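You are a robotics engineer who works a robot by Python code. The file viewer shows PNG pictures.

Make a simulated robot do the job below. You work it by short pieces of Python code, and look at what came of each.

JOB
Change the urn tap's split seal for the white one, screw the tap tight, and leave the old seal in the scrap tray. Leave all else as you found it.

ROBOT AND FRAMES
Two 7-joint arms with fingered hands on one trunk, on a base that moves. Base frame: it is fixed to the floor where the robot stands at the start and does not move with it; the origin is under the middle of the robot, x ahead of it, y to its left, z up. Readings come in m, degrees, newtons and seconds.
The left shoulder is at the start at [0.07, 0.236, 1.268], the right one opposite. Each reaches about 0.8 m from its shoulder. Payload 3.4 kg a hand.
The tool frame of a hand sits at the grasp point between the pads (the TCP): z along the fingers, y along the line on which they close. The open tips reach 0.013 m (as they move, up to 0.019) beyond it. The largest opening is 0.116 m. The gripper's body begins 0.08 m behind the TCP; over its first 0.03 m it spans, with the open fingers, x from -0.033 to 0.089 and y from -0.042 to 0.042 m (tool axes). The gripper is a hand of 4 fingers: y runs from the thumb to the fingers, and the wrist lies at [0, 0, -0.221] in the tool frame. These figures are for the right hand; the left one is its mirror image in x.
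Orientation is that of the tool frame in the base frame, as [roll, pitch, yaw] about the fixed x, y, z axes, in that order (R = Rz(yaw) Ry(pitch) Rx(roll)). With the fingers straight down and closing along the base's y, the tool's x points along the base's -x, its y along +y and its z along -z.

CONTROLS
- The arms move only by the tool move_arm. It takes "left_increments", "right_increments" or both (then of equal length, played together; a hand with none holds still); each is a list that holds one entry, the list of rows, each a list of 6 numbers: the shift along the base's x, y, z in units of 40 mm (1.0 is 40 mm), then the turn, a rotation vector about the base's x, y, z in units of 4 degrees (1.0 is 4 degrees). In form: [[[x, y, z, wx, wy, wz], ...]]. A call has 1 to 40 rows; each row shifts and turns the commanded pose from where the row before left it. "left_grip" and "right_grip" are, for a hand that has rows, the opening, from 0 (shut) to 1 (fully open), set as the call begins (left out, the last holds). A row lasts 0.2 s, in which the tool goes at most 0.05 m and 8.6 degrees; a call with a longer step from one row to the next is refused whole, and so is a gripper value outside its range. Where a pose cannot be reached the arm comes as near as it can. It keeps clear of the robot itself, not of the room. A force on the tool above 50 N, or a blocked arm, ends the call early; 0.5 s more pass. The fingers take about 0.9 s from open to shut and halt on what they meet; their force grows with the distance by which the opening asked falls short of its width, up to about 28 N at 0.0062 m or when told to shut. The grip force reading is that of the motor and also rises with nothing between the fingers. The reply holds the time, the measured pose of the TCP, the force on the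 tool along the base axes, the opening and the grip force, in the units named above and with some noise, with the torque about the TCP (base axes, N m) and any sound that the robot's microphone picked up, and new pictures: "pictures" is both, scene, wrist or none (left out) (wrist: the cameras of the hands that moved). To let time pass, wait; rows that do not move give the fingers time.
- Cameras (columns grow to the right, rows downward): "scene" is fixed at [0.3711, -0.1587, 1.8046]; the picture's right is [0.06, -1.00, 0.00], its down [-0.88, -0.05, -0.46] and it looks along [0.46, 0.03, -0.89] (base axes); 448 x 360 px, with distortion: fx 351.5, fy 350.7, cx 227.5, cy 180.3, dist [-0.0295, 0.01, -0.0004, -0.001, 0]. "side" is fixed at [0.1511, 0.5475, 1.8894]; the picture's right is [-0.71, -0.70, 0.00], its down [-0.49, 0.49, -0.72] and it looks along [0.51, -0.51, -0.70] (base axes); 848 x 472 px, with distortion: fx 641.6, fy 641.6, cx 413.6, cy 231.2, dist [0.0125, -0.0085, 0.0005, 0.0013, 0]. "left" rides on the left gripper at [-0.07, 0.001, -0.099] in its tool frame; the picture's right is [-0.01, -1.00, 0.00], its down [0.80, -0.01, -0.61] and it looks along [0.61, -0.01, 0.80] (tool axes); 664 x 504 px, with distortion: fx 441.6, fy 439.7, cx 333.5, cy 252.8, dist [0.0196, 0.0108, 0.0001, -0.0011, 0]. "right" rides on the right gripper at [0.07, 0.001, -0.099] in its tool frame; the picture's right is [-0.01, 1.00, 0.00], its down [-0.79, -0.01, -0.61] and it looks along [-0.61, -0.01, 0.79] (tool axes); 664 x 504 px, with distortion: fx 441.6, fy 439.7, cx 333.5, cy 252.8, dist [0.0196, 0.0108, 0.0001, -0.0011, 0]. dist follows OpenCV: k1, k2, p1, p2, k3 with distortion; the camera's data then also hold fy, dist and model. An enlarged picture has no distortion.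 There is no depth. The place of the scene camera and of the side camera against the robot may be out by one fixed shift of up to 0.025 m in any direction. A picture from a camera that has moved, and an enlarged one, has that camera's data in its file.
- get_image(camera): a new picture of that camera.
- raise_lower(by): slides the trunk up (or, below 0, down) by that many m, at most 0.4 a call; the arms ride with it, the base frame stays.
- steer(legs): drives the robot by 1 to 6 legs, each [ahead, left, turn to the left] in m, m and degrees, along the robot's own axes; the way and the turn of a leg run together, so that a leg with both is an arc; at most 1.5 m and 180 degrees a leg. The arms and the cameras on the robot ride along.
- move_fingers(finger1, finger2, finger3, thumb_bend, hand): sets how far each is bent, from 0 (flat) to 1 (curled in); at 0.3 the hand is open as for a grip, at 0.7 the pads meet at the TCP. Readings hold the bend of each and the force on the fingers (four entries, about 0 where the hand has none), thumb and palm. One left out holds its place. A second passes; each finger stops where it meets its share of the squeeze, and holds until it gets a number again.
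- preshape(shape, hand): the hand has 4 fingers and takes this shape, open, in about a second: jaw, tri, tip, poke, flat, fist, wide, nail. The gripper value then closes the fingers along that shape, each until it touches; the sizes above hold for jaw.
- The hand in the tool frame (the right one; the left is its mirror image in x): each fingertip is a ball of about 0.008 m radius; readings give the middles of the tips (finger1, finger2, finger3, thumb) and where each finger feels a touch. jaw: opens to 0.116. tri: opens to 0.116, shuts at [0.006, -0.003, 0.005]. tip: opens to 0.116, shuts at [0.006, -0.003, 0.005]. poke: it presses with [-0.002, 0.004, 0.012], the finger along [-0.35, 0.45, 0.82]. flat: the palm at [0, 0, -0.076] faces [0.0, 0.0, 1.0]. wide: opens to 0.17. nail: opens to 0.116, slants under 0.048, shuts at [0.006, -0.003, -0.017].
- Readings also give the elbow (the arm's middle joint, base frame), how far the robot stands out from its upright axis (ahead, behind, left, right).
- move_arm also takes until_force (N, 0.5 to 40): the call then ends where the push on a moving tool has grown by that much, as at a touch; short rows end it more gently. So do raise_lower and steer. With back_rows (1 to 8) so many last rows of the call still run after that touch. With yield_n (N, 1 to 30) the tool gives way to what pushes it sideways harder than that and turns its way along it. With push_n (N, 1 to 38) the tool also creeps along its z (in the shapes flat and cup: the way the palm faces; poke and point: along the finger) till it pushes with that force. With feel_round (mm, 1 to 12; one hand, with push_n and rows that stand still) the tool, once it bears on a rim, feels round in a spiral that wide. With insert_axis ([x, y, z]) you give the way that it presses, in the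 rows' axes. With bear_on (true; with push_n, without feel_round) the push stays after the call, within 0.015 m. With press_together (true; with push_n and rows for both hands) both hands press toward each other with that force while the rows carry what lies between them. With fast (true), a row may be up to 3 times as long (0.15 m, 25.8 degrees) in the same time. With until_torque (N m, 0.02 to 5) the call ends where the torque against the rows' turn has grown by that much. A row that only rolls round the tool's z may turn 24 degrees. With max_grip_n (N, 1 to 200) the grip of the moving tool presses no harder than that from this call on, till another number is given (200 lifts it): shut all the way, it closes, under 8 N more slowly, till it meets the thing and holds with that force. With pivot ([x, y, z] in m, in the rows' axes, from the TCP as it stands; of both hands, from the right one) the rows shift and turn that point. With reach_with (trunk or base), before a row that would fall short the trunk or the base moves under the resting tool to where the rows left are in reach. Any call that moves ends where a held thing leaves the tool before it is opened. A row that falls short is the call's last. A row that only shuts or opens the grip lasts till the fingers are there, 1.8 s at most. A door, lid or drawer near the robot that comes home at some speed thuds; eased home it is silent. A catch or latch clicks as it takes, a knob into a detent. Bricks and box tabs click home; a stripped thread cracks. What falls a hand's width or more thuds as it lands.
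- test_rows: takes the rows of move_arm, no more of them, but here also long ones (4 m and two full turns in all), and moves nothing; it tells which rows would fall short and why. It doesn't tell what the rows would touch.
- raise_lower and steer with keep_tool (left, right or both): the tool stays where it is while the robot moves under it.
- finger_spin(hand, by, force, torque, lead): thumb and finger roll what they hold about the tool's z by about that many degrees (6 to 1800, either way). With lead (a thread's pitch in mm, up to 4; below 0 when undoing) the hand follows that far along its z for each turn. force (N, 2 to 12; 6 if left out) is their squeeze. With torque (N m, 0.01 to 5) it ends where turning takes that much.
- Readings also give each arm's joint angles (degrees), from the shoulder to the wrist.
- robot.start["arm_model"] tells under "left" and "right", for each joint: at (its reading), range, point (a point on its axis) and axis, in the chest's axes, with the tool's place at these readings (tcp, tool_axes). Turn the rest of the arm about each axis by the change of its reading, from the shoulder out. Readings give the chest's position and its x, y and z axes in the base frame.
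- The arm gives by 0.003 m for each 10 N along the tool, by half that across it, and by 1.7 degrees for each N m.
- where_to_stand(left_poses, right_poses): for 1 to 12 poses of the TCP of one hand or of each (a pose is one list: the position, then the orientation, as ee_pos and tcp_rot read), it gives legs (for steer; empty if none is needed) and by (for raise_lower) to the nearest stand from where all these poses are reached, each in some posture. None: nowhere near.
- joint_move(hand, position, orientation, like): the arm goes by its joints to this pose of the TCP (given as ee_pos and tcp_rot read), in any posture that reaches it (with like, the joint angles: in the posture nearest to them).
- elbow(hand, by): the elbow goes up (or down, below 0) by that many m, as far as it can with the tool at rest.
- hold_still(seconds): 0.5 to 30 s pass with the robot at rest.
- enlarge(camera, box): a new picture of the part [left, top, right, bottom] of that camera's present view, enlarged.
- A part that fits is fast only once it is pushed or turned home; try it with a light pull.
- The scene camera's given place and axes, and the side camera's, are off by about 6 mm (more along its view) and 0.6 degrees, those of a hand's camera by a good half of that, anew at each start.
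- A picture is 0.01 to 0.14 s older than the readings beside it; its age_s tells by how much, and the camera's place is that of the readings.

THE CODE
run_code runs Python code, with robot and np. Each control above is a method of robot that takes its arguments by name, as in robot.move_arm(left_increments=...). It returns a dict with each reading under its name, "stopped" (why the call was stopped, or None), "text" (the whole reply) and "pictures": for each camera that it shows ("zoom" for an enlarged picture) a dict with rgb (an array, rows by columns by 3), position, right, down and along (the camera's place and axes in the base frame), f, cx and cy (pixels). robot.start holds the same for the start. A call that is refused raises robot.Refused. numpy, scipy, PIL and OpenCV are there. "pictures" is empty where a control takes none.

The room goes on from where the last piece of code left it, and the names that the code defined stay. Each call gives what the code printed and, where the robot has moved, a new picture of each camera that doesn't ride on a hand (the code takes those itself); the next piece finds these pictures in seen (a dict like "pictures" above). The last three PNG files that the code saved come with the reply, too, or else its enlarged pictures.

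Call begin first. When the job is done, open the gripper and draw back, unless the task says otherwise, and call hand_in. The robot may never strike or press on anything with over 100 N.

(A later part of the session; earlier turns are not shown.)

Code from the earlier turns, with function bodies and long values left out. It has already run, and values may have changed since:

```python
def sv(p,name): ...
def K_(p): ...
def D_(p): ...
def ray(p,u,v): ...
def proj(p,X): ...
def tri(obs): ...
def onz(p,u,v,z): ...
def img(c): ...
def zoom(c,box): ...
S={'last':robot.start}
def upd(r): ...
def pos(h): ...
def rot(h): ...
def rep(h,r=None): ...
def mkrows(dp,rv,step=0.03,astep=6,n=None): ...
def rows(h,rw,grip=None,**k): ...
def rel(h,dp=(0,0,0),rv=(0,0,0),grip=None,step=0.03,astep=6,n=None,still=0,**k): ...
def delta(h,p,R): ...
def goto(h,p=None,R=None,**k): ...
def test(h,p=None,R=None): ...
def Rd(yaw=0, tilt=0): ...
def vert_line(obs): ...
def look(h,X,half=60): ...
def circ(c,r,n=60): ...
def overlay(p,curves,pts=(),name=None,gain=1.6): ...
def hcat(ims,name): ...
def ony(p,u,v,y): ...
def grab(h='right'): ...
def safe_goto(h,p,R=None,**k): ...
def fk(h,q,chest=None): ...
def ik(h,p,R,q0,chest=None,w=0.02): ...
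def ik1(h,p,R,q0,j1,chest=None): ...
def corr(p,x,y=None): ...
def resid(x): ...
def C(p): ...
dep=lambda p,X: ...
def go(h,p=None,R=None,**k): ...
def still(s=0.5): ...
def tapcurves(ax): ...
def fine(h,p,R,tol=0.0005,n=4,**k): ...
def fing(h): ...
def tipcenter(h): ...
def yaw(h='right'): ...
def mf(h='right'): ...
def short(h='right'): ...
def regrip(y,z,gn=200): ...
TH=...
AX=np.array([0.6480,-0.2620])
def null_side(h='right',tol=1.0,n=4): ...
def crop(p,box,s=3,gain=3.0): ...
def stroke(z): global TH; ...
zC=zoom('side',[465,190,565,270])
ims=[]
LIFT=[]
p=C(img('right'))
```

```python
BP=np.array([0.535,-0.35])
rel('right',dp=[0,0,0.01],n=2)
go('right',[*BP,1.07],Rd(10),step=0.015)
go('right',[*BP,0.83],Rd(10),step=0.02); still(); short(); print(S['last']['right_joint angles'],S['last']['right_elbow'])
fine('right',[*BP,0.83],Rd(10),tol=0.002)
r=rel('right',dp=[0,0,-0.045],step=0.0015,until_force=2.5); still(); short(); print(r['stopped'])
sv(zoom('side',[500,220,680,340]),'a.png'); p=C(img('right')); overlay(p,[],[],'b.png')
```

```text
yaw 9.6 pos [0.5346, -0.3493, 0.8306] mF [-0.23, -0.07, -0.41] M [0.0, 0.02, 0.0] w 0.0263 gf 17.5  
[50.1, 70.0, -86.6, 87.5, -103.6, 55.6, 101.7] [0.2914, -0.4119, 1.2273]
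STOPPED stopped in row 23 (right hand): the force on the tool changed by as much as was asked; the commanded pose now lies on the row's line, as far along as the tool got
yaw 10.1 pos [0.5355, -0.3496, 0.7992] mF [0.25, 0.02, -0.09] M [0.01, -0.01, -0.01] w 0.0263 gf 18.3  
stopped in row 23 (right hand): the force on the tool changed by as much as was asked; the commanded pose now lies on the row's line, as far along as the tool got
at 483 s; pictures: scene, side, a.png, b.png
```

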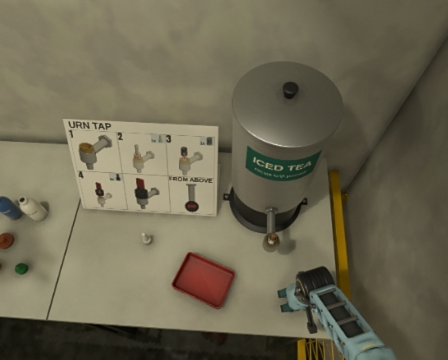

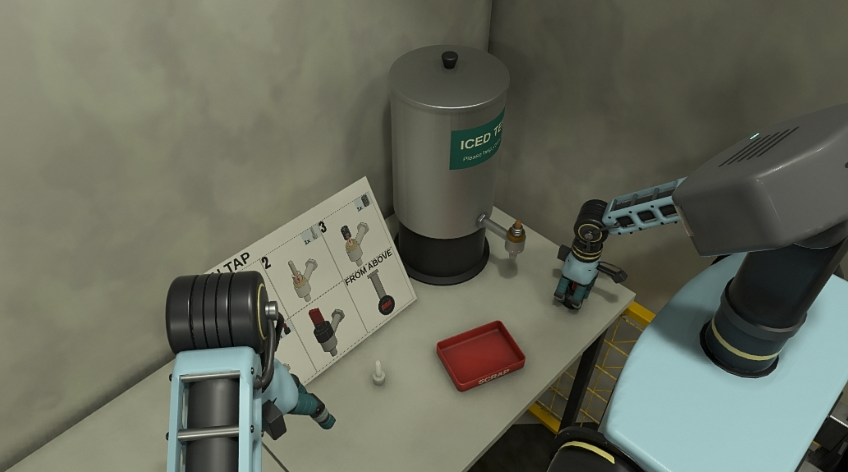

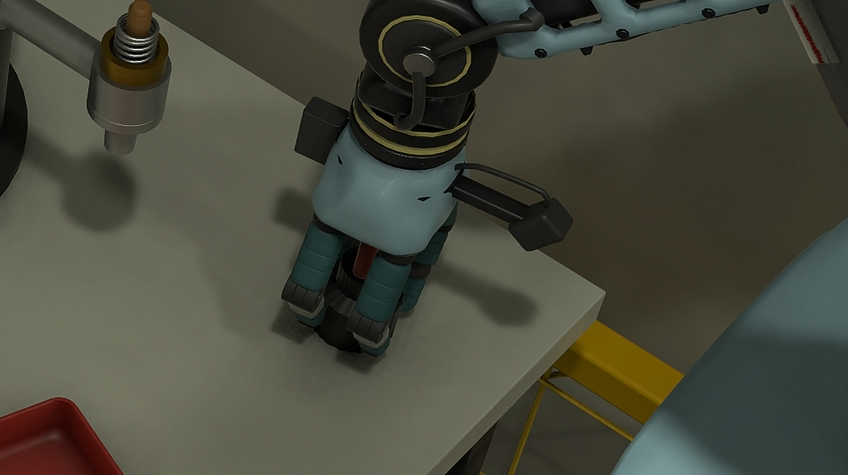

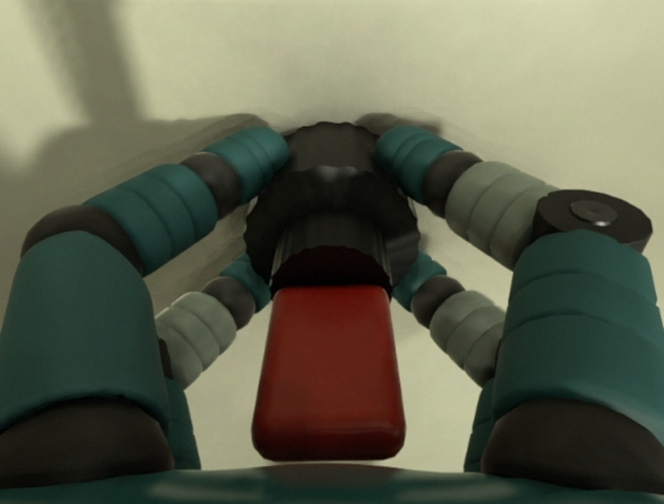

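```python
BON_DOWN=pos('right').copy()
rel('right',grip=0.5,n=1,still=1)
rel('right',dp=[0,0,0.11],step=0.01); still()
p=C(img('right')); overlay(p,[],[],'a.png')
go('right',[0.53,-0.262,1.08],Rd(0),step=0.02)
ims=[]
for sh in('tri','tip'):
    r=upd(robot.preshape(shape=sh,hand='right'))
    for g in(0.4,0.25,0.18,0.1):
        rel('right',grip=g,n=1,still=1); print(sh,g,S['last']['right_grip_width'],S['last']['right_fingertips'])
        if g==0.18: ims.append(overlay(C(img('right')),[]))
hcat(ims,'b.png')
```

```text
tri 0.4 0.0456 [[0.0186, 0.031, 0.0049], [-0.0191, 0.0316, 0.0046], [-0.0197, -0.0308, 0.0041], [0.0189, -0.0308, 0.0047]]
tri 0.25 0.0271 [[0.0197, 0.0212, 0.0047], [-0.0195, 0.0208, 0.0043], [-0.0192, -0.0211, 0.0039], [0.0178, -0.0212, 0.0049]]
tri 0.18 0.0175 [[0.0198, 0.0093, 0.0021], [-0.0193, 0.0107, 0.0019], [-0.0191, -0.0088, 0.0015], [0.0186, -0.0131, 0.003]]
tri 0.1 0.0111 [[0.0193, 0.01, 0.003], [-0.0186, 0.0113, 0.003], [-0.0189, -0.0113, 0.0035], [0.0181, -0.0119, 0.0033]]
tip 0.4 0.0453 [[0.0186, 0.031, 0.0048], [-0.0195, 0.0309, 0.0048], [-0.0191, -0.0316, 0.0048], [0.0174, -0.0303, 0.0056]]
tip 0.25 0.0282 [[0.0192, 0.0213, 0.0044], [-0.0187, 0.0222, 0.0047], [-0.0187, -0.0214, 0.0047], [0.0182, -0.0221, 0.0052]]
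tip 0.18 0.0206 [[0.0186, 0.0185, 0.004], [-0.019, 0.0179, 0.004], [-0.0194, -0.0185, 0.0039], [0.0178, -0.0182, 0.005]]
tip 0.1 0.0115 [[0.0191, 0.0143, 0.0052], [-0.0186, 0.0124, 0.0046], [-0.0185, -0.0136, 0.0045], [0.018, -0.0145, 0.0037]]
at 502 s; pictures: scene, side, a.png, b.png
```

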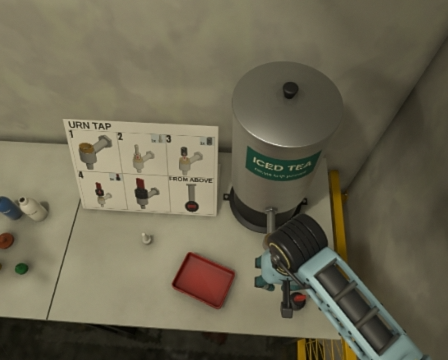

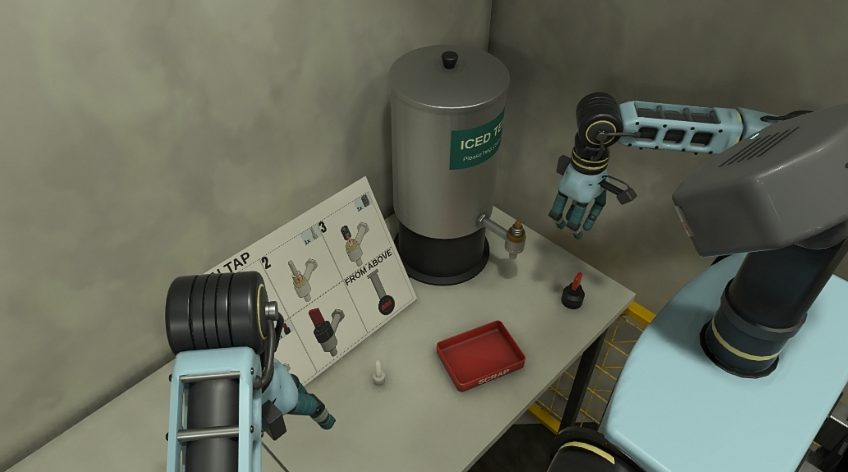

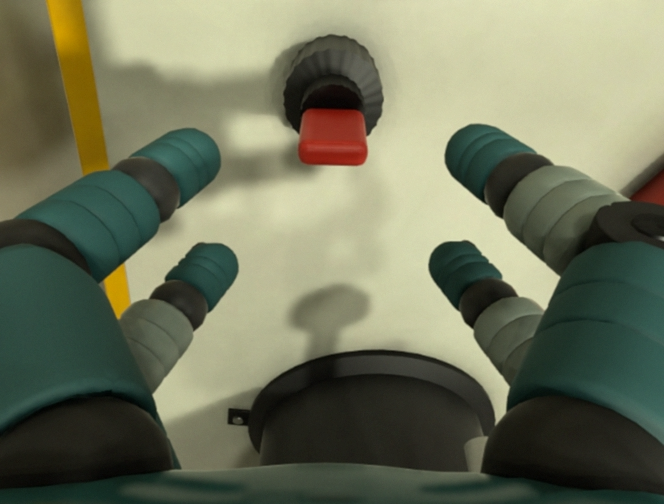

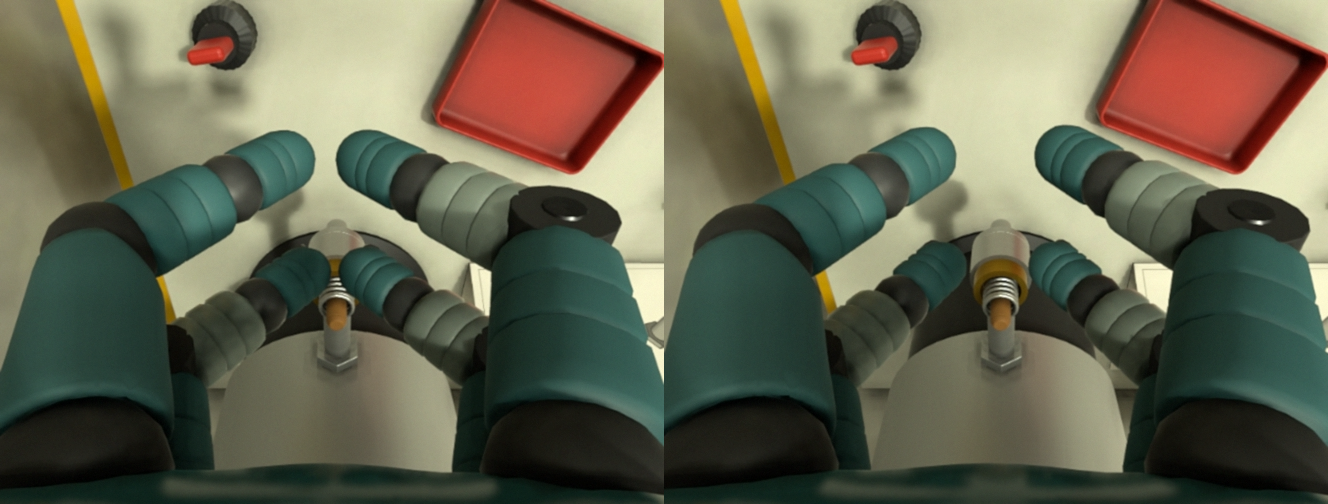

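```python
ims=[]
for sh in('tip','nail','tri'):
    r=upd(robot.preshape(shape=sh,hand='right')); print(S['last']['right_shape'],S['last']['right_fingertips'])
    for g in(0.35,0.2,0.0):
        rel('right',grip=g,n=1,still=5,max_grip_n=5); print(sh,g,S['last']['right_grip_width'],S['last']['right_fingertips'],S['last']['right_finger forces'])
        if g==0.0: ims.append(overlay(C(img('right')),[]))
hcat(ims,'b.png')
upd(robot.preshape(shape='tip',hand='right'))
still(); Q1=C(look('right',[*AX,0.99],50)); sv(Q1,'a.png')
```

```text
tip [[0.0193, 0.0643, 0.0049], [-0.0193, 0.0658, 0.0045], [-0.0186, -0.0638, 0.0049], [0.0185, -0.0634, 0.0044]]
tip 0.35 0.0394 [[0.019, 0.0281, 0.0051], [-0.0192, 0.0285, 0.0054], [-0.019, -0.0281, 0.0048], [0.0173, -0.0283, 0.0045]] [0.0, 0.1, 0.0, 0.1, 0.0, 0.0]
tip 0.2 0.022 [[0.0178, 0.0196, 0.0052], [-0.019, 0.0204, 0.0051], [-0.0191, -0.0199, 0.0034], [0.0187, -0.0202, 0.0054]] [0.1, 0.1, 0.1, 0.0, 0.1, 0.0]
tip 0.0 0.0 [[0.0193, 0.0069, 0.0054], [-0.0185, 0.0039, 0.0047], [-0.0184, -0.0068, 0.0041], [0.0177, -0.0055, 0.0049]] [0.1, 0.0, 0.1, 0.1, 0.1, 0.0]
nail [[0.0191, 0.0613, 0.0056], [-0.0191, 0.062, 0.0062], [-0.0186, -0.0627, 0.006], [0.0185, -0.0638, 0.0043]]
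nail 0.35 0.0404 [[0.0193, 0.0261, -0.0151], [-0.0195, 0.0266, -0.0159], [-0.0191, -0.026, -0.015], [0.0199, -0.0273, -0.0155]] [0.0, 0.0, 0.1, 0.0, 0.0, 0.1]
nail 0.2 0.0236 [[0.019, 0.0201, -0.0165], [-0.0189, 0.0201, -0.018], [-0.0189, -0.0196, -0.0183], [0.0188, -0.0187, -0.0172]] [0.0, 0.0, 0.1, 0.0, 0.0, 0.0]
nail 0.0 0.0 [[0.0189, 0.0077, -0.0183], [-0.0186, 0.006, -0.0181], [-0.0188, -0.0059, -0.0185], [0.0191, -0.0047, -0.0178]] [0.0, 0.0, 0.0, 0.0, 0.1, 0.1]
tri [[0.0188, 0.0638, 0.0058], [-0.0187, 0.0629, 0.0051], [-0.0189, -0.0628, 0.0057], [0.0185, -0.065, 0.0046]]
tri 0.35 0.04 [[0.0189, 0.0285, 0.005], [-0.0195, 0.0284, 0.0042], [-0.0191, -0.0279, 0.0038], [0.0186, -0.0288, 0.0047]] [0.1, 0.0, 0.1, 0.0, 0.1, 0.0]
tri 0.2 0.023 [[0.0191, 0.0187, 0.0048], [-0.0184, 0.0192, 0.0056], [-0.0189, -0.0193, 0.0045], [0.0188, -0.0199, 0.0057]] [0.0, 0.0, 0.0, 0.1, 0.1, 0.0]
tri 0.0 0.0 [[0.0193, 0.006, 0.0052], [-0.0192, 0.0044, 0.0044], [-0.019, -0.0085, 0.0046], [0.0196, -0.0042, 0.0053]] [0.1, 0.1, 0.0, 0.0, 0.1, 0.1]
at 527 s; pictures: scene, side, b.png, a.png
```

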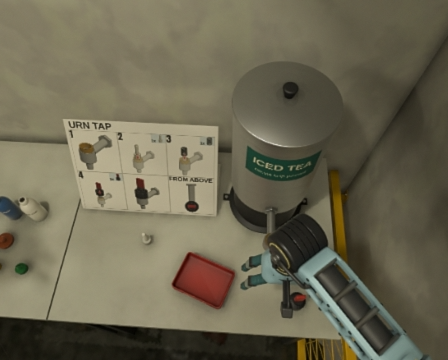

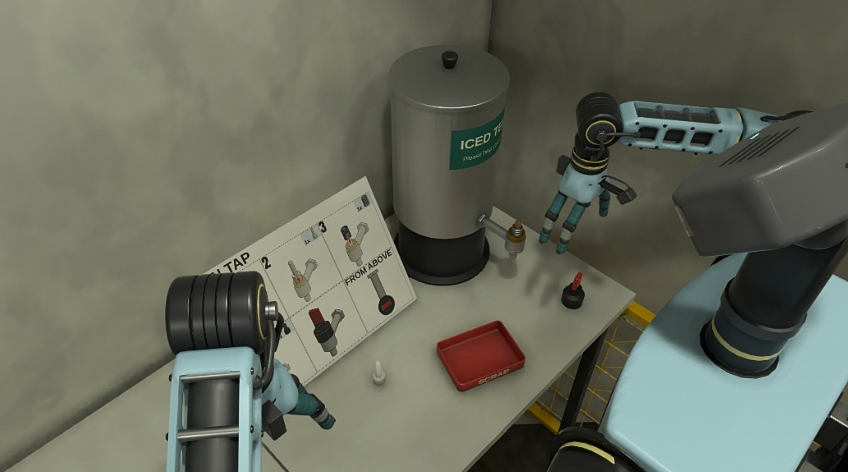

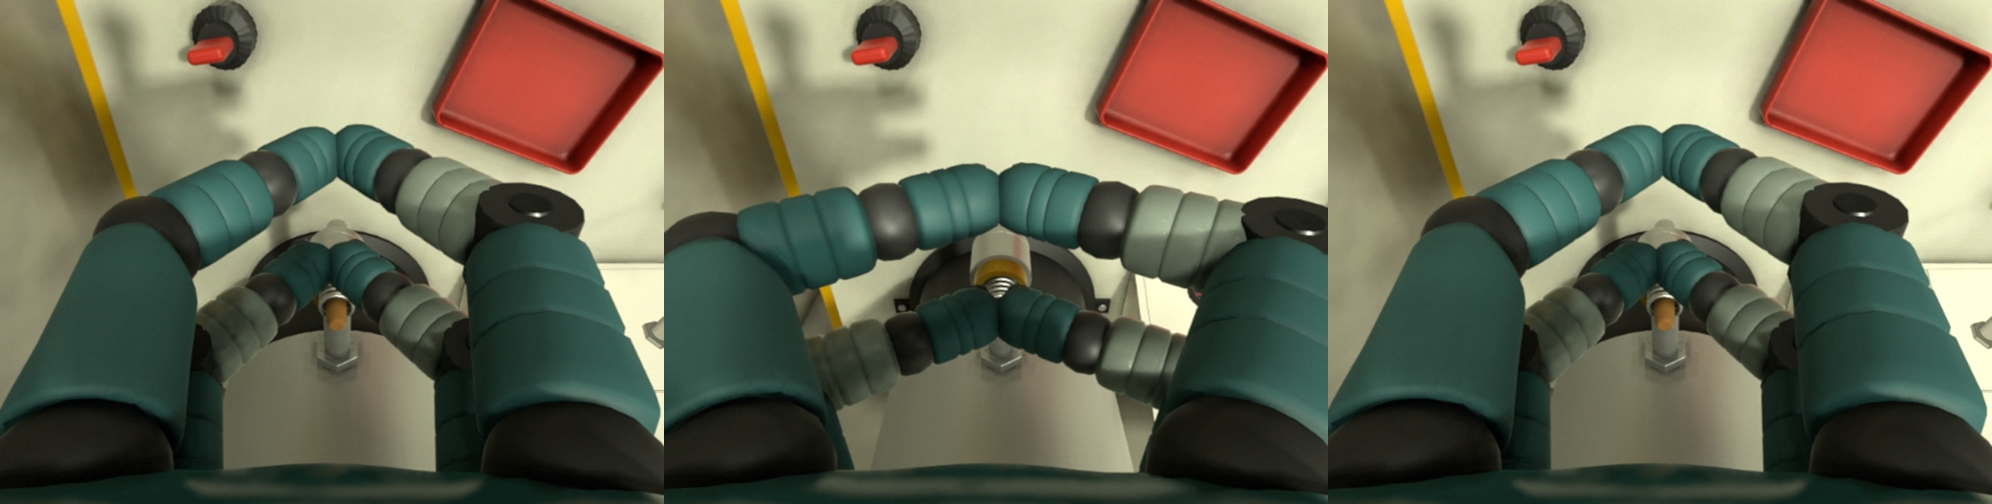

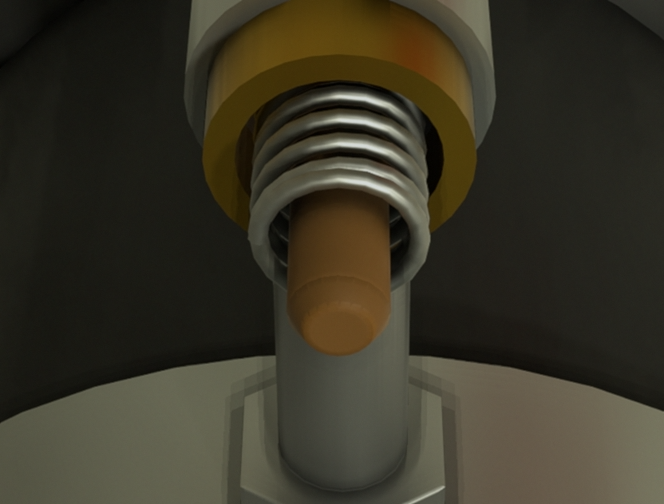

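```python
rel('right',grip=0.6,n=1,still=1)
go('right',[0.585,-0.32,1.07],Rd(45),step=0.02); still(); Q2=C(look('right',[*AX,0.99],50))
go('right',[0.625,-0.325,1.07],Rd(72),step=0.02); still(); Q3=C(look('right',[*AX,0.99],50))
def partcurves(ax): return [circ([*ax,z],r,120) for z,r in((0.977,.017),(0.977,.0132),(0.994,.011),(1.012,.004),(0.966,.019))]
hcat([overlay(t,partcurves(AX),[],gain=1.8) for t in(Q1,Q2,Q3)],'a.png')
```

```text
at 534 s; pictures: scene, side, a.png
```

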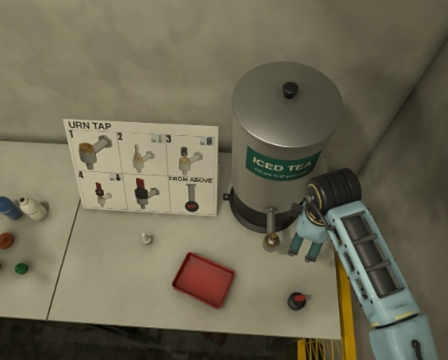

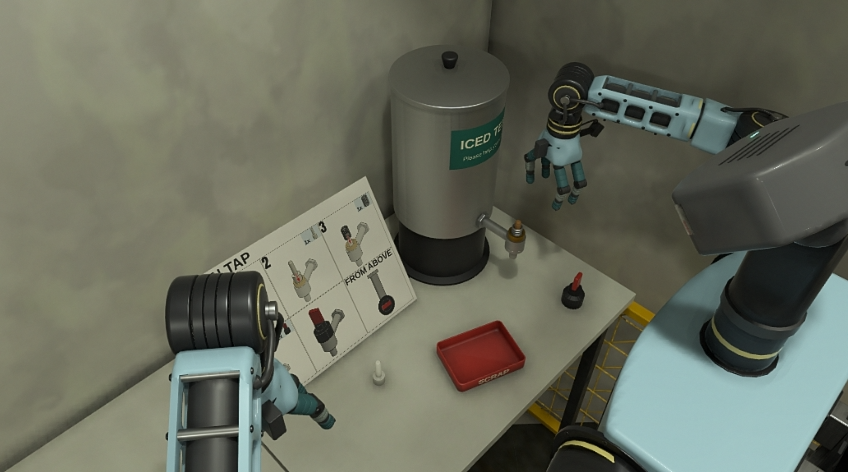

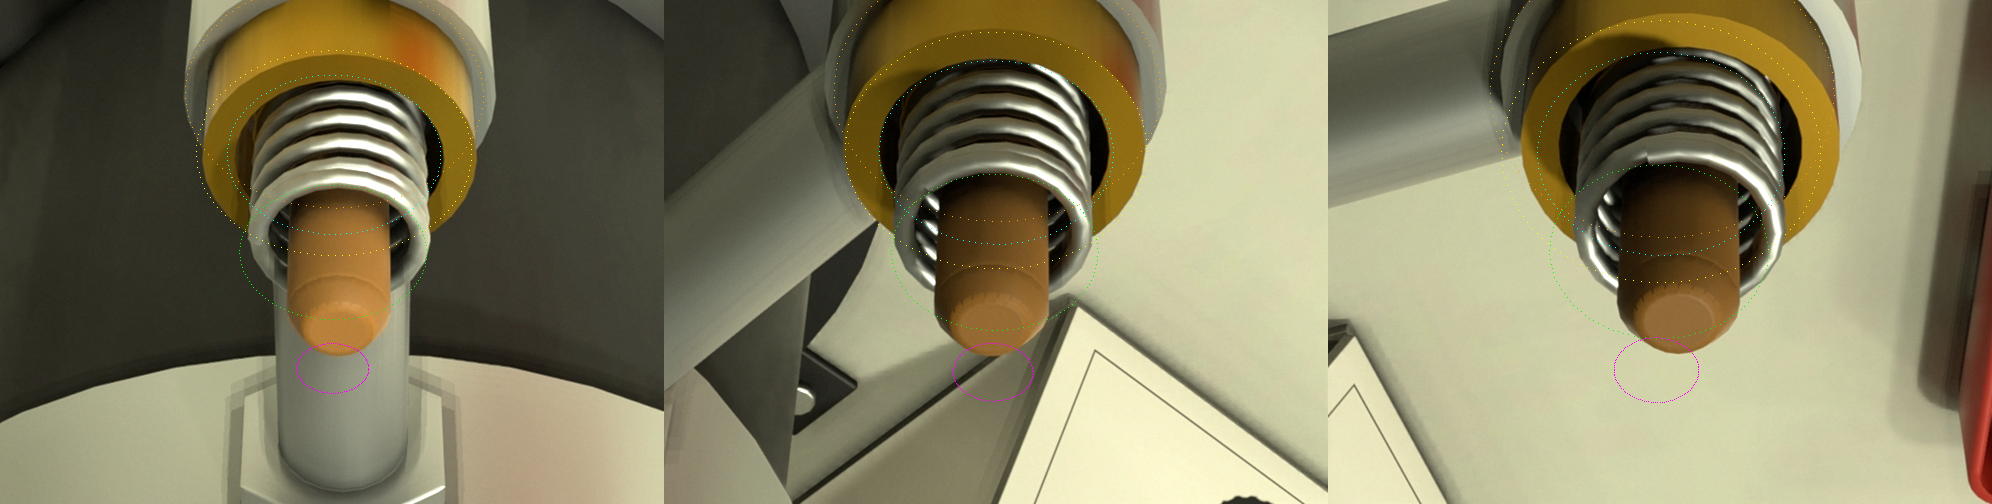

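```python
print('stem',tri([(Q1,338,328),(Q2,327,321),(Q3,351,320)]))
print('spring',tri([(Q1,340,226),(Q2,329,227),(Q3,352,226)]))
print('collar',tri([(Q1,340,155),(Q2,331,147),(Q3,353,139)]))
PT=np.array([0.019,0,0.005])
def tcp_for(P,R): return np.array(P,float)-R.apply(PT)
def pinch(h='right'): return pos(h)+rot(h).apply(PT)
def partcurves(ax): return [circ([*ax,z],r,120) for z,r in((0.977,.01675),(0.977,.013),(0.989,.0105),(1.005,.004),(0.965,.019))]
R45=Rd(45)
go('right',tcp_for([*AX,1.06],R45),R45,grip=0.36,step=0.015)
go('right',tcp_for([*AX,1.02],R45),R45,step=0.005,until_force=3); still(); short(); print(pinch())
p=C(look('right',[*AX,1.0],110)); overlay(p,partcurves(AX),[pinch()],'a.png')
sv(zoom('side',[440,60,640,270]),'b.png')
```

```text
stem (array([ 0.6466, -0.2623,  1.0062]), [0.0012, 0.001, 0.0011])
spring (array([ 0.6468, -0.2619,  0.9903]), [0.0007, 0.0011, 0.001])
collar (array([ 0.6467, -0.2624,  0.9767]), [0.0014, 0.0008, 0.0016])
yaw 44.8 pos [0.6607, -0.2488, 1.0237] mF [0.13, -0.24, -0.03] M [-0.02, 0.0, 0.01] w 0.0417 gf 0.0  
[ 0.6472 -0.2622  1.0187]
at 538 s; pictures: scene, side, a.png, b.png
```

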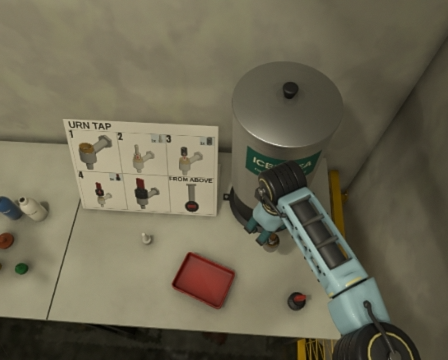

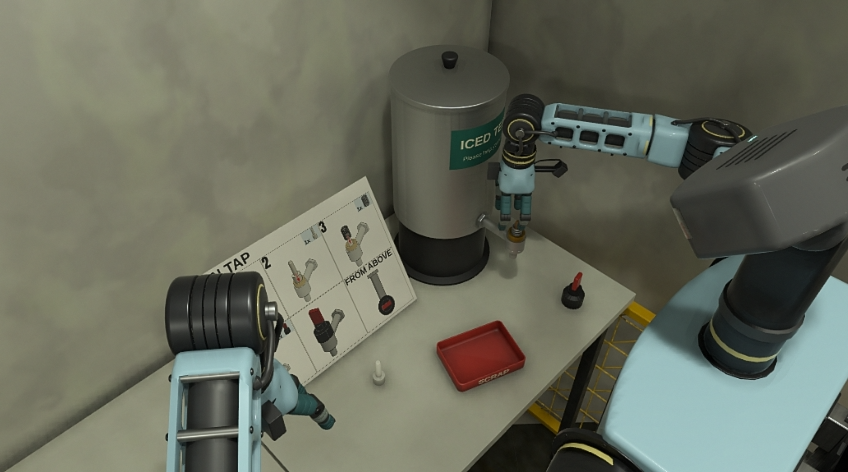

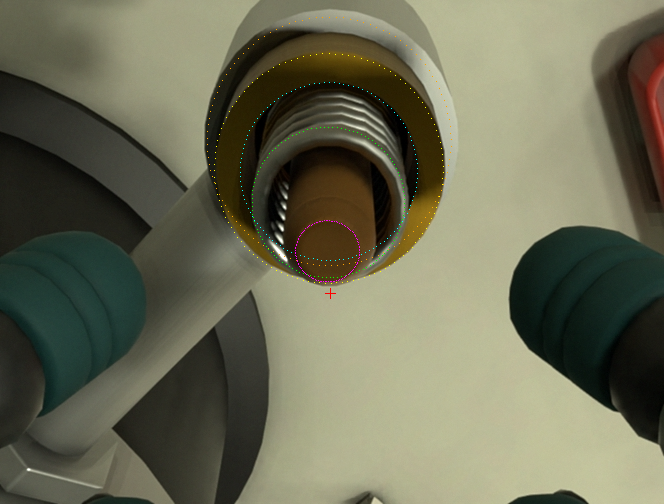

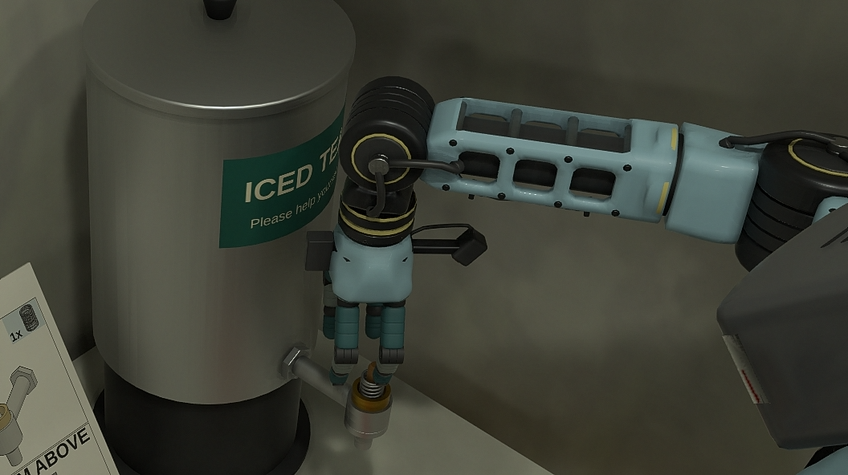

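```python
AX=np.array([0.6474,-0.2621])
go('right',tcp_for([*AX,0.9865],R45),R45,step=0.003,until_force=3); still(); short(); print(pinch())
rel('right',grip=0.27,n=1,still=3); short(); fing('right')
p=C(look('right',[*AX,0.985],110)); overlay(p,partcurves(AX),[pinch()],'a.png')
crop(zoom('side',[465,190,565,270]),(250,60,600,400),2,2.0).save('b.png')
```

```text
yaw 44.8 pos [0.6612, -0.2486, 0.9943] mF [-0.15, -0.05, 0.14] M [0.02, -0.01, 0.04] w 0.0417 gf 0.0  
[ 0.6477 -0.262   0.9893]
yaw 44.8 pos [0.6612, -0.2486, 0.9944] mF [-0.32, -0.04, 0.08] M [-0.01, -0.03, 0.03] w 0.03 gf 0.0  
  tips [[0.0193, 0.0241, 0.0057], [-0.0188, 0.0239, 0.0048], [-0.0194, -0.024, 0.0055], [0.0181, -0.0242, 0.0054]] ff [0.0, 0.1, 0.0, 0.0, 0.0, 0.0] bend [0.59, 0.59, 0.59, 0.6]
at 543 s; pictures: scene, side, a.png, b.png
```

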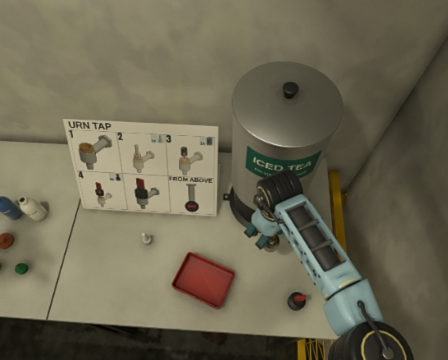

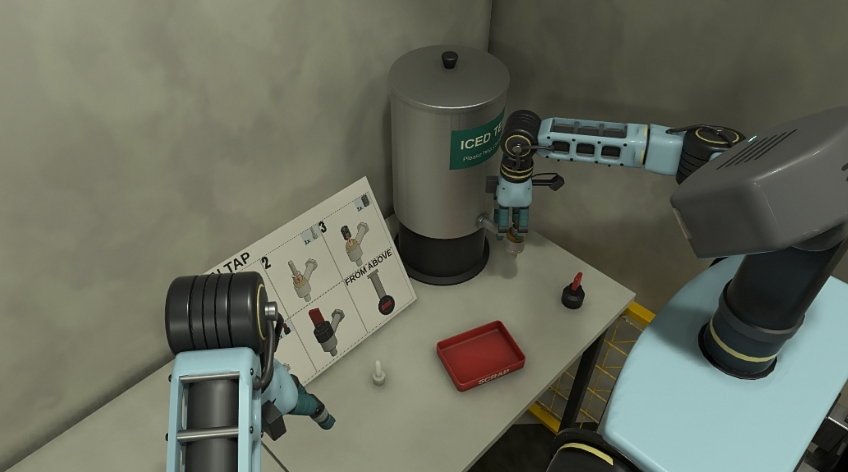

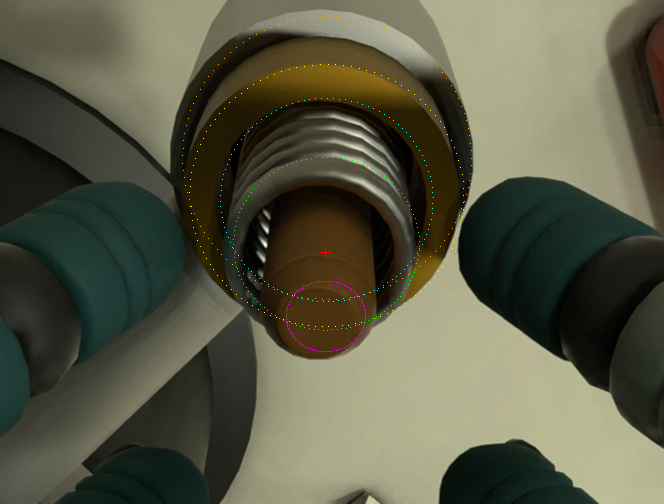

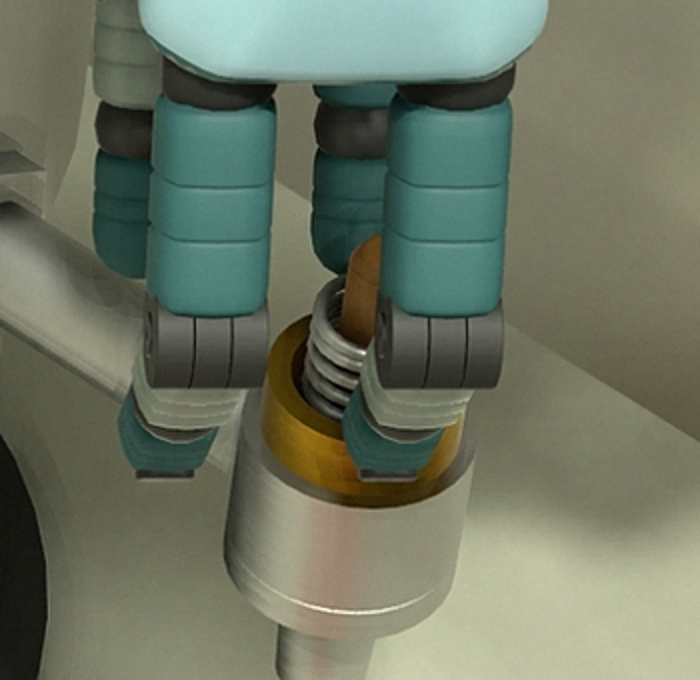

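```python
r=rel('right',dp=[0,0,-0.0035],n=4,still=3,until_force=2); short(); print(pinch())
r=rel('right',grip=0.0,n=1,still=6,max_grip_n=5); short(); fing('right'); print(S['last'].get('right_touch'))
p=C(look('right',[*AX,0.985],110)); overlay(p,partcurves(AX),[pinch()],'a.png')
crop(zoom('side',[465,190,565,270]),(250,60,600,400),2,2.0).save('b.png')
```

```text
yaw 44.8 pos [0.6604, -0.2495, 0.9887] mF [-0.03, -0.02, -0.22] M [-0.05, 0.05, 0.02] w 0.0302 gf 0.0  
[ 0.6469 -0.2629  0.9837]
yaw 44.9 pos [0.6604, -0.249, 0.9891] mF [-0.28, -0.09, 1.1] M [-0.03, -0.03, 0.0] w 0.0115 gf 5.3  
  tips [[0.0184, 0.0169, 0.0035], [-0.0186, 0.006, 0.0038], [-0.0194, -0.0078, 0.0039], [0.019, -0.016, 0.0036]] ff [4.7, 0.0, 0.0, 0.0, 5.2, 0.0] bend [0.64, 0.72, 0.7, 0.64]
[[0.0174, 0.0107, 0.0052], None, None, [0.0191, -0.0112, 0.0052]]
at 547 s; pictures: scene, side, a.png, b.png
```

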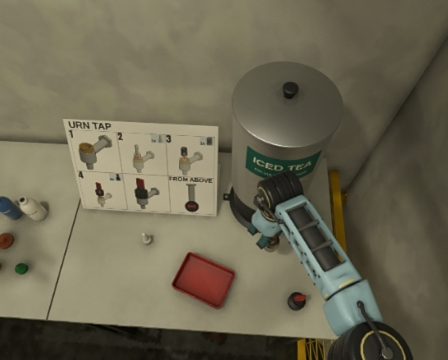

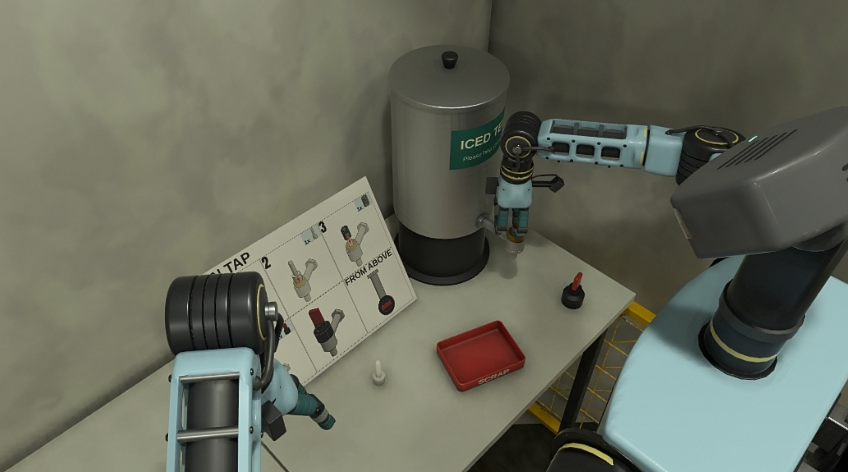

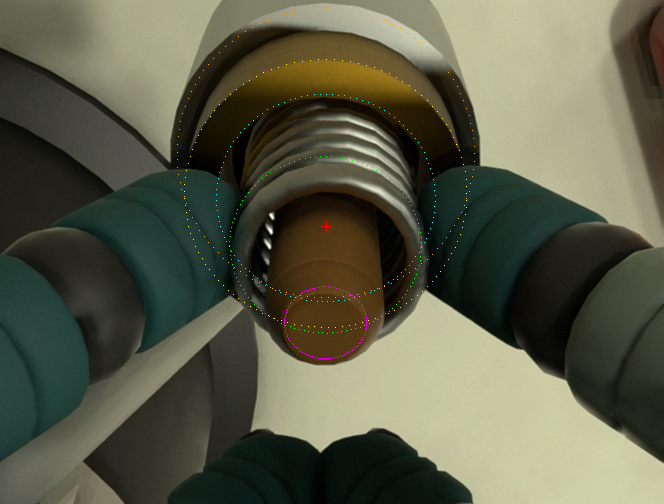

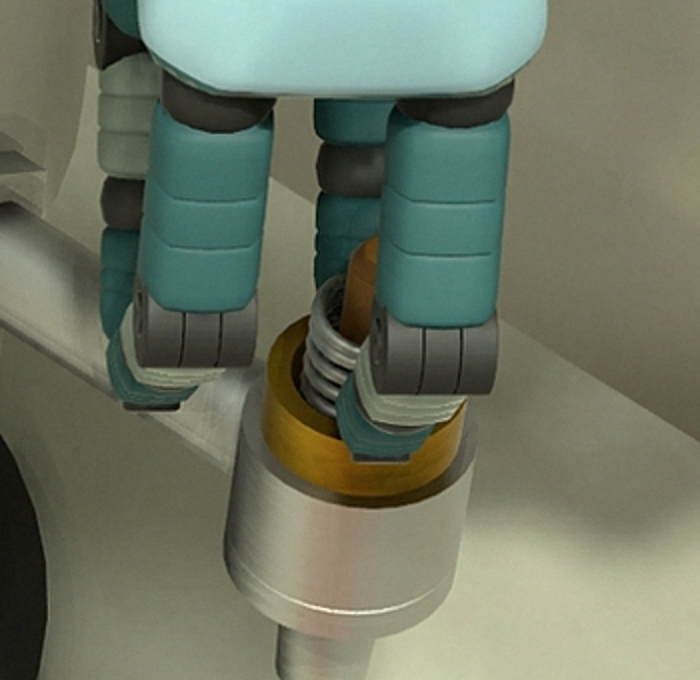

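```python
SPR_GRIP=pinch().copy()
ims=[];ims2=[]
for d in(0.008,0.02,0.03):
    r=rel('right',dp=[0,0,d],step=0.003,still=3,until_force=3); short(); fing('right')
    ims.append(overlay(C(look('right',pinch(),110)),[])); ims2.append(crop(zoom('side',[465,180,565,260]),(300,60,600,440),2,2.0))
    if r['stopped']: break
hcat(ims,'a.png');hcat(ims2,'b.png')
```

```text
yaw 44.9 pos [0.6609, -0.2481, 0.9984] mF [0.06, -0.05, -0.19] M [-0.02, -0.02, 0.01] w 0.0113 gf 5.2  
  tips [[0.0184, 0.0169, 0.0035], [-0.0186, 0.006, 0.0038], [-0.0194, -0.0078, 0.0039], [0.019, -0.016, 0.0036]] ff [4.3, 0.1, 0.0, 0.0, 4.3, 0.0] bend [0.64, 0.72, 0.7, 0.64]
yaw 44.9 pos [0.6612, -0.2492, 1.0172] mF [-0.11, 0.02, -0.13] M [0.02, 0.01, 0.02] w 0.0113 gf 4.7  
  tips [[0.0184, 0.0169, 0.0035], [-0.0186, 0.006, 0.0038], [-0.0194, -0.0078, 0.0039], [0.019, -0.016, 0.0036]] ff [4.3, 0.0, 0.0, 0.0, 4.4, 0.1] bend [0.64, 0.72, 0.7, 0.64]
yaw 44.9 pos [0.6611, -0.2491, 1.0486] mF [-0.04, -0.09, -0.26] M [0.02, 0.0, -0.05] w 0.011 gf 4.6  
  tips [[0.0193, 0.0172, 0.0052], [-0.0186, 0.006, 0.0038], [-0.0194, -0.0078, 0.0039], [0.019, -0.016, 0.0036]] ff [4.0, 0.0, 0.1, 0.0, 3.9, 0.0] bend [0.64, 0.72, 0.7, 0.64]
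at 553 s; pictures: scene, side, a.png, b.png
```

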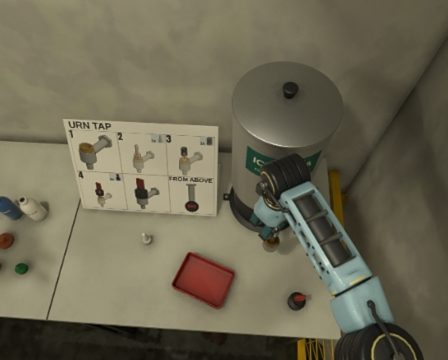

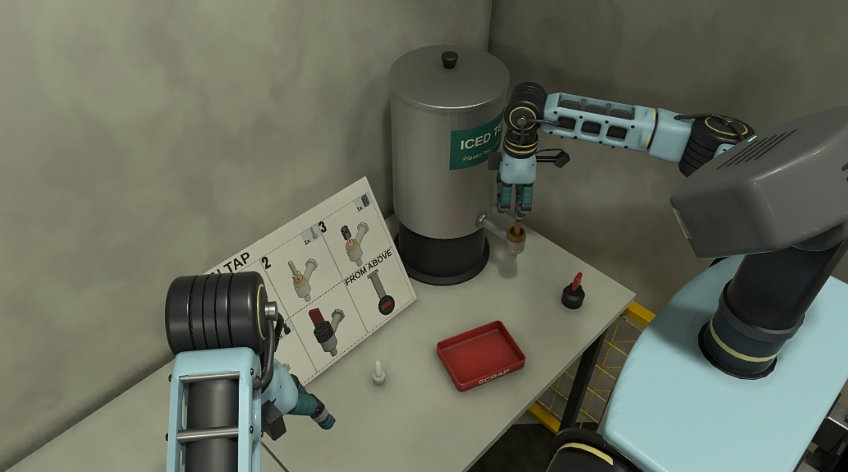

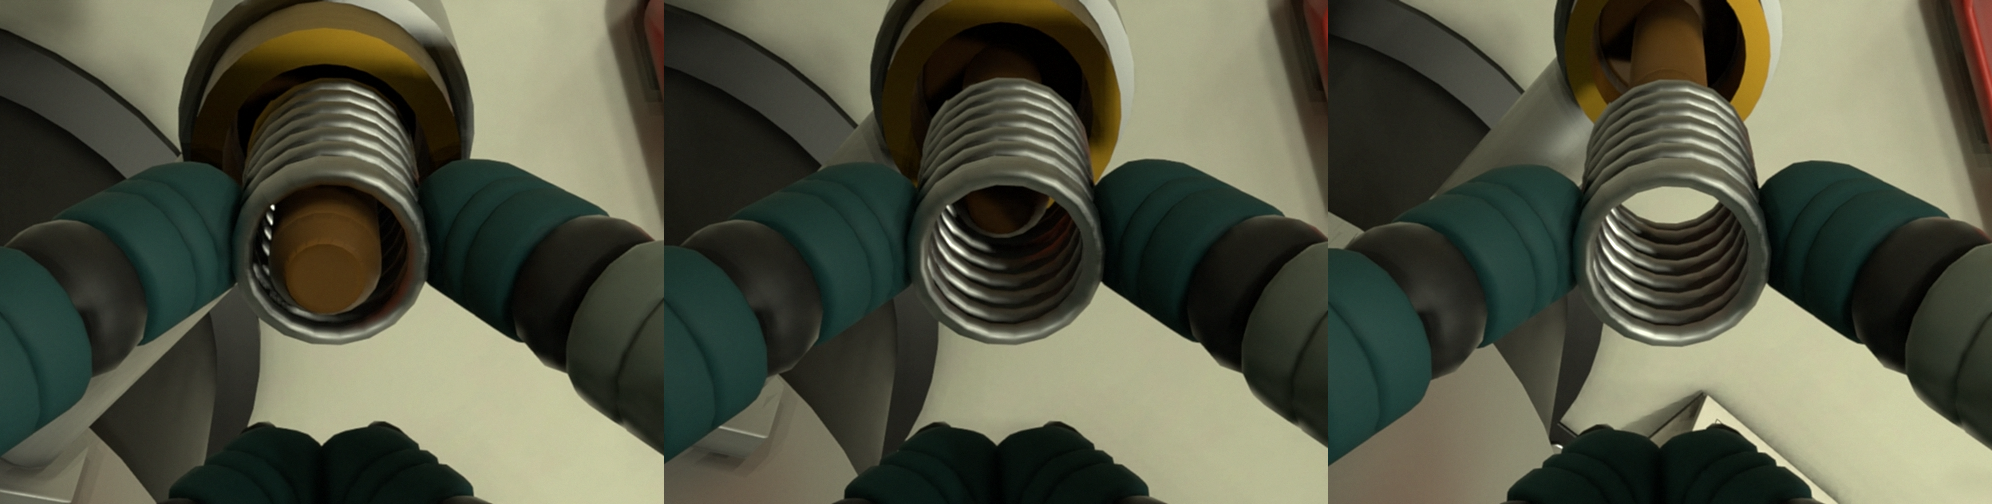

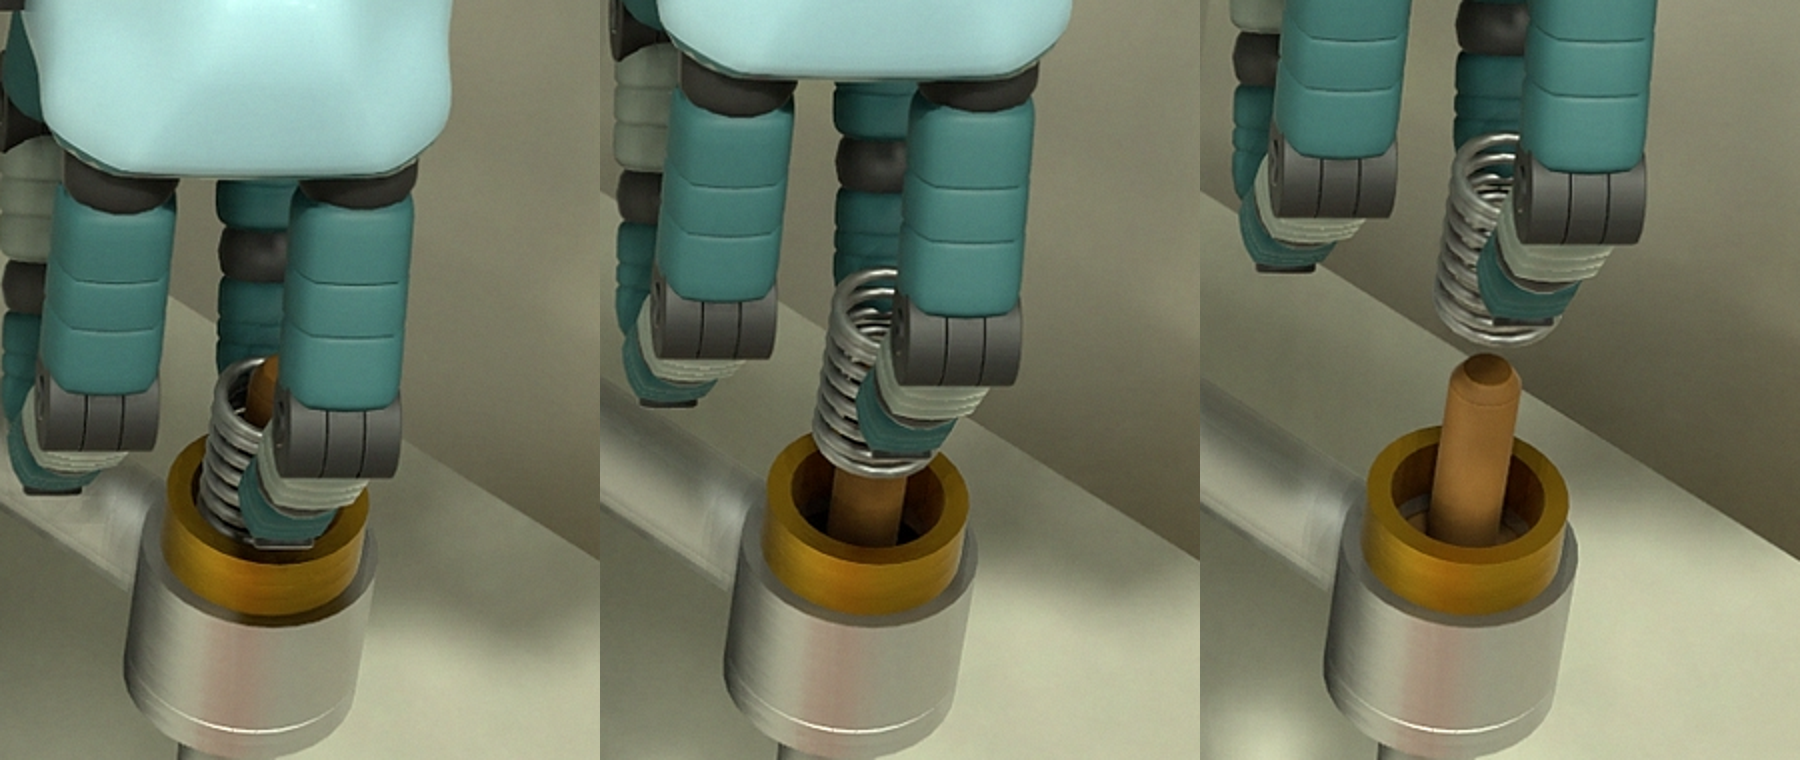

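```python
SPR_REF=dict(pinch=pinch().copy(),hand=C(look('right',pinch(),110)),side=zoom('side',[465,180,565,260]))
SP=np.array([0.525,-0.245])
rel('right',dp=[0,0,0.01],step=0.005)
go('right',tcp_for([*SP,1.05],R45),R45,step=0.012)
go('right',tcp_for([*SP,0.825],R45),R45,step=0.015); still(); short(); fing('right')
fine('right',tcp_for([*SP,0.825],R45),R45,tol=0.003)
r=rel('right',dp=[0,0,-0.03],step=0.001,until_force=1.5); still(); short(); fing('right'); print(pinch())
sv(zoom('side',[500,270,620,350]),'a.png'); overlay(C(look('right',pinch(),110)),[],[],'b.png')
```

```text
yaw 45.2 pos [0.5398, -0.2316, 0.8284] mF [-0.21, -0.3, -0.08] M [-0.02, -0.02, 0.0] w 0.0109 gf 4.7  
  tips [[0.0193, 0.0172, 0.0052], [-0.0186, 0.006, 0.0038], [-0.0194, -0.0078, 0.0039], [0.019, -0.016, 0.0036]] ff [3.9, 0.0, 0.0, 0.0, 3.9, 0.0] bend [0.64, 0.72, 0.7, 0.64]
STOPPED stopped in row 25 (right hand): the force on the tool changed by as much as was asked; the commanded pose now lies on the row's line, as far along as the tool got
yaw 45.2 pos [0.5394, -0.2327, 0.8069] mF [0.31, 0.0, 0.76] M [-0.03, -0.03, -0.04] w 0.0109 gf 5.1  
  tips [[0.0193, 0.0172, 0.0052], [-0.0186, 0.006, 0.0038], [-0.0194, -0.0078, 0.0039], [0.0196, -0.0152, 0.0043]] ff [4.8, 0.0, 0.0, 0.0, 4.8, 0.0] bend [0.64, 0.72, 0.7, 0.64]
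[ 0.526  -0.2462  0.8019]
at 567 s; pictures: scene, side, a.png, b.png
```

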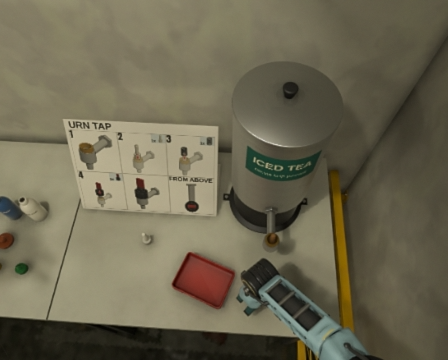

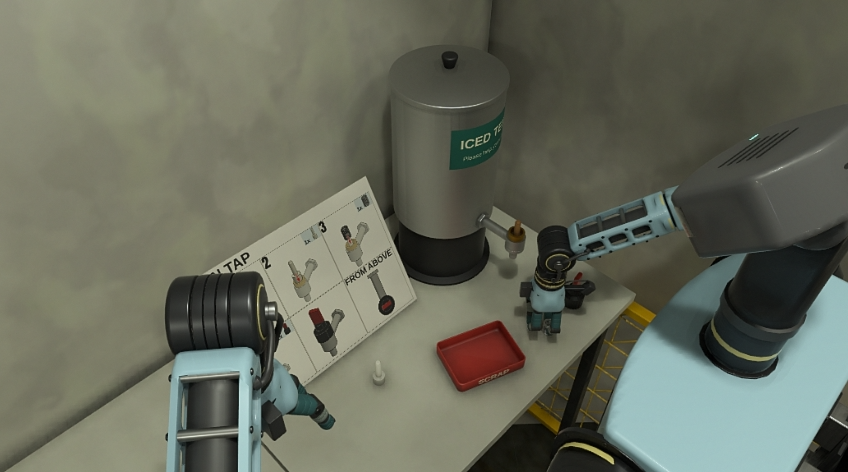

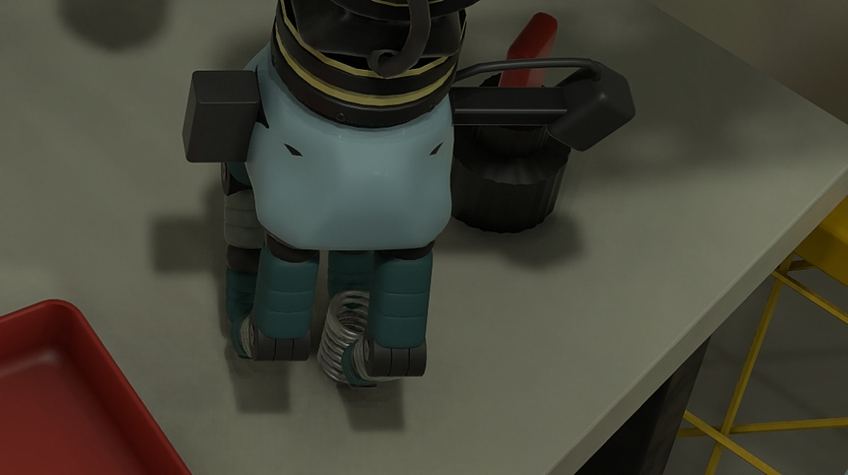

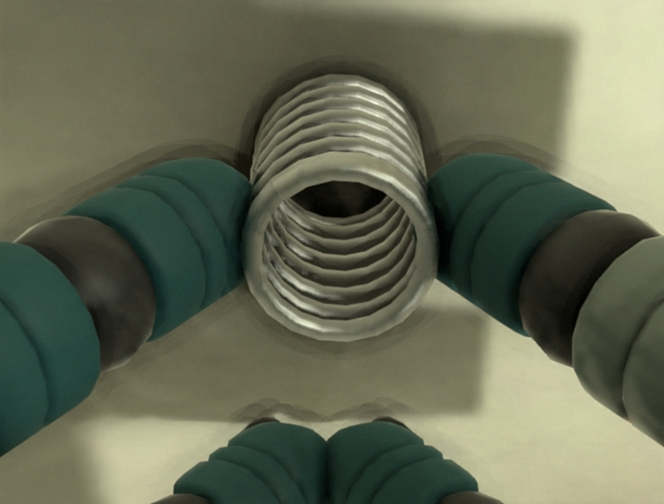

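```python
SPR_DOWN=pinch().copy()
rel('right',grip=0.36,n=1,still=3)
SPR_OPEN=C(look('right',pinch(),110))
rel('right',dp=[0,0,0.05],step=0.008); still()
a=overlay(C(img('right')),[])
go('right',tcp_for([*SP,1.05],R45),R45,step=0.02)
go('right',tcp_for([*AX,1.05],R45),R45,step=0.015)
go('right',tcp_for([*AX,1.02],R45),R45,grip=0.3,step=0.005,until_force=3); still(); short(); print(pinch())
p=C(look('right',[*AX,1.0],110)); hcat([overlay(SPR_OPEN,[]),a,overlay(p,partcurves(AX),[pinch()])],'a.png')
```

```text
yaw 45.2 pos [0.6612, -0.2481, 1.0242] mF [-0.19, 0.13, 0.3] M [-0.02, 0.01, 0.02] w 0.0343 gf 0.1  
[ 0.6478 -0.2616  1.0192]
at 578 s; pictures: scene, side, a.png
```

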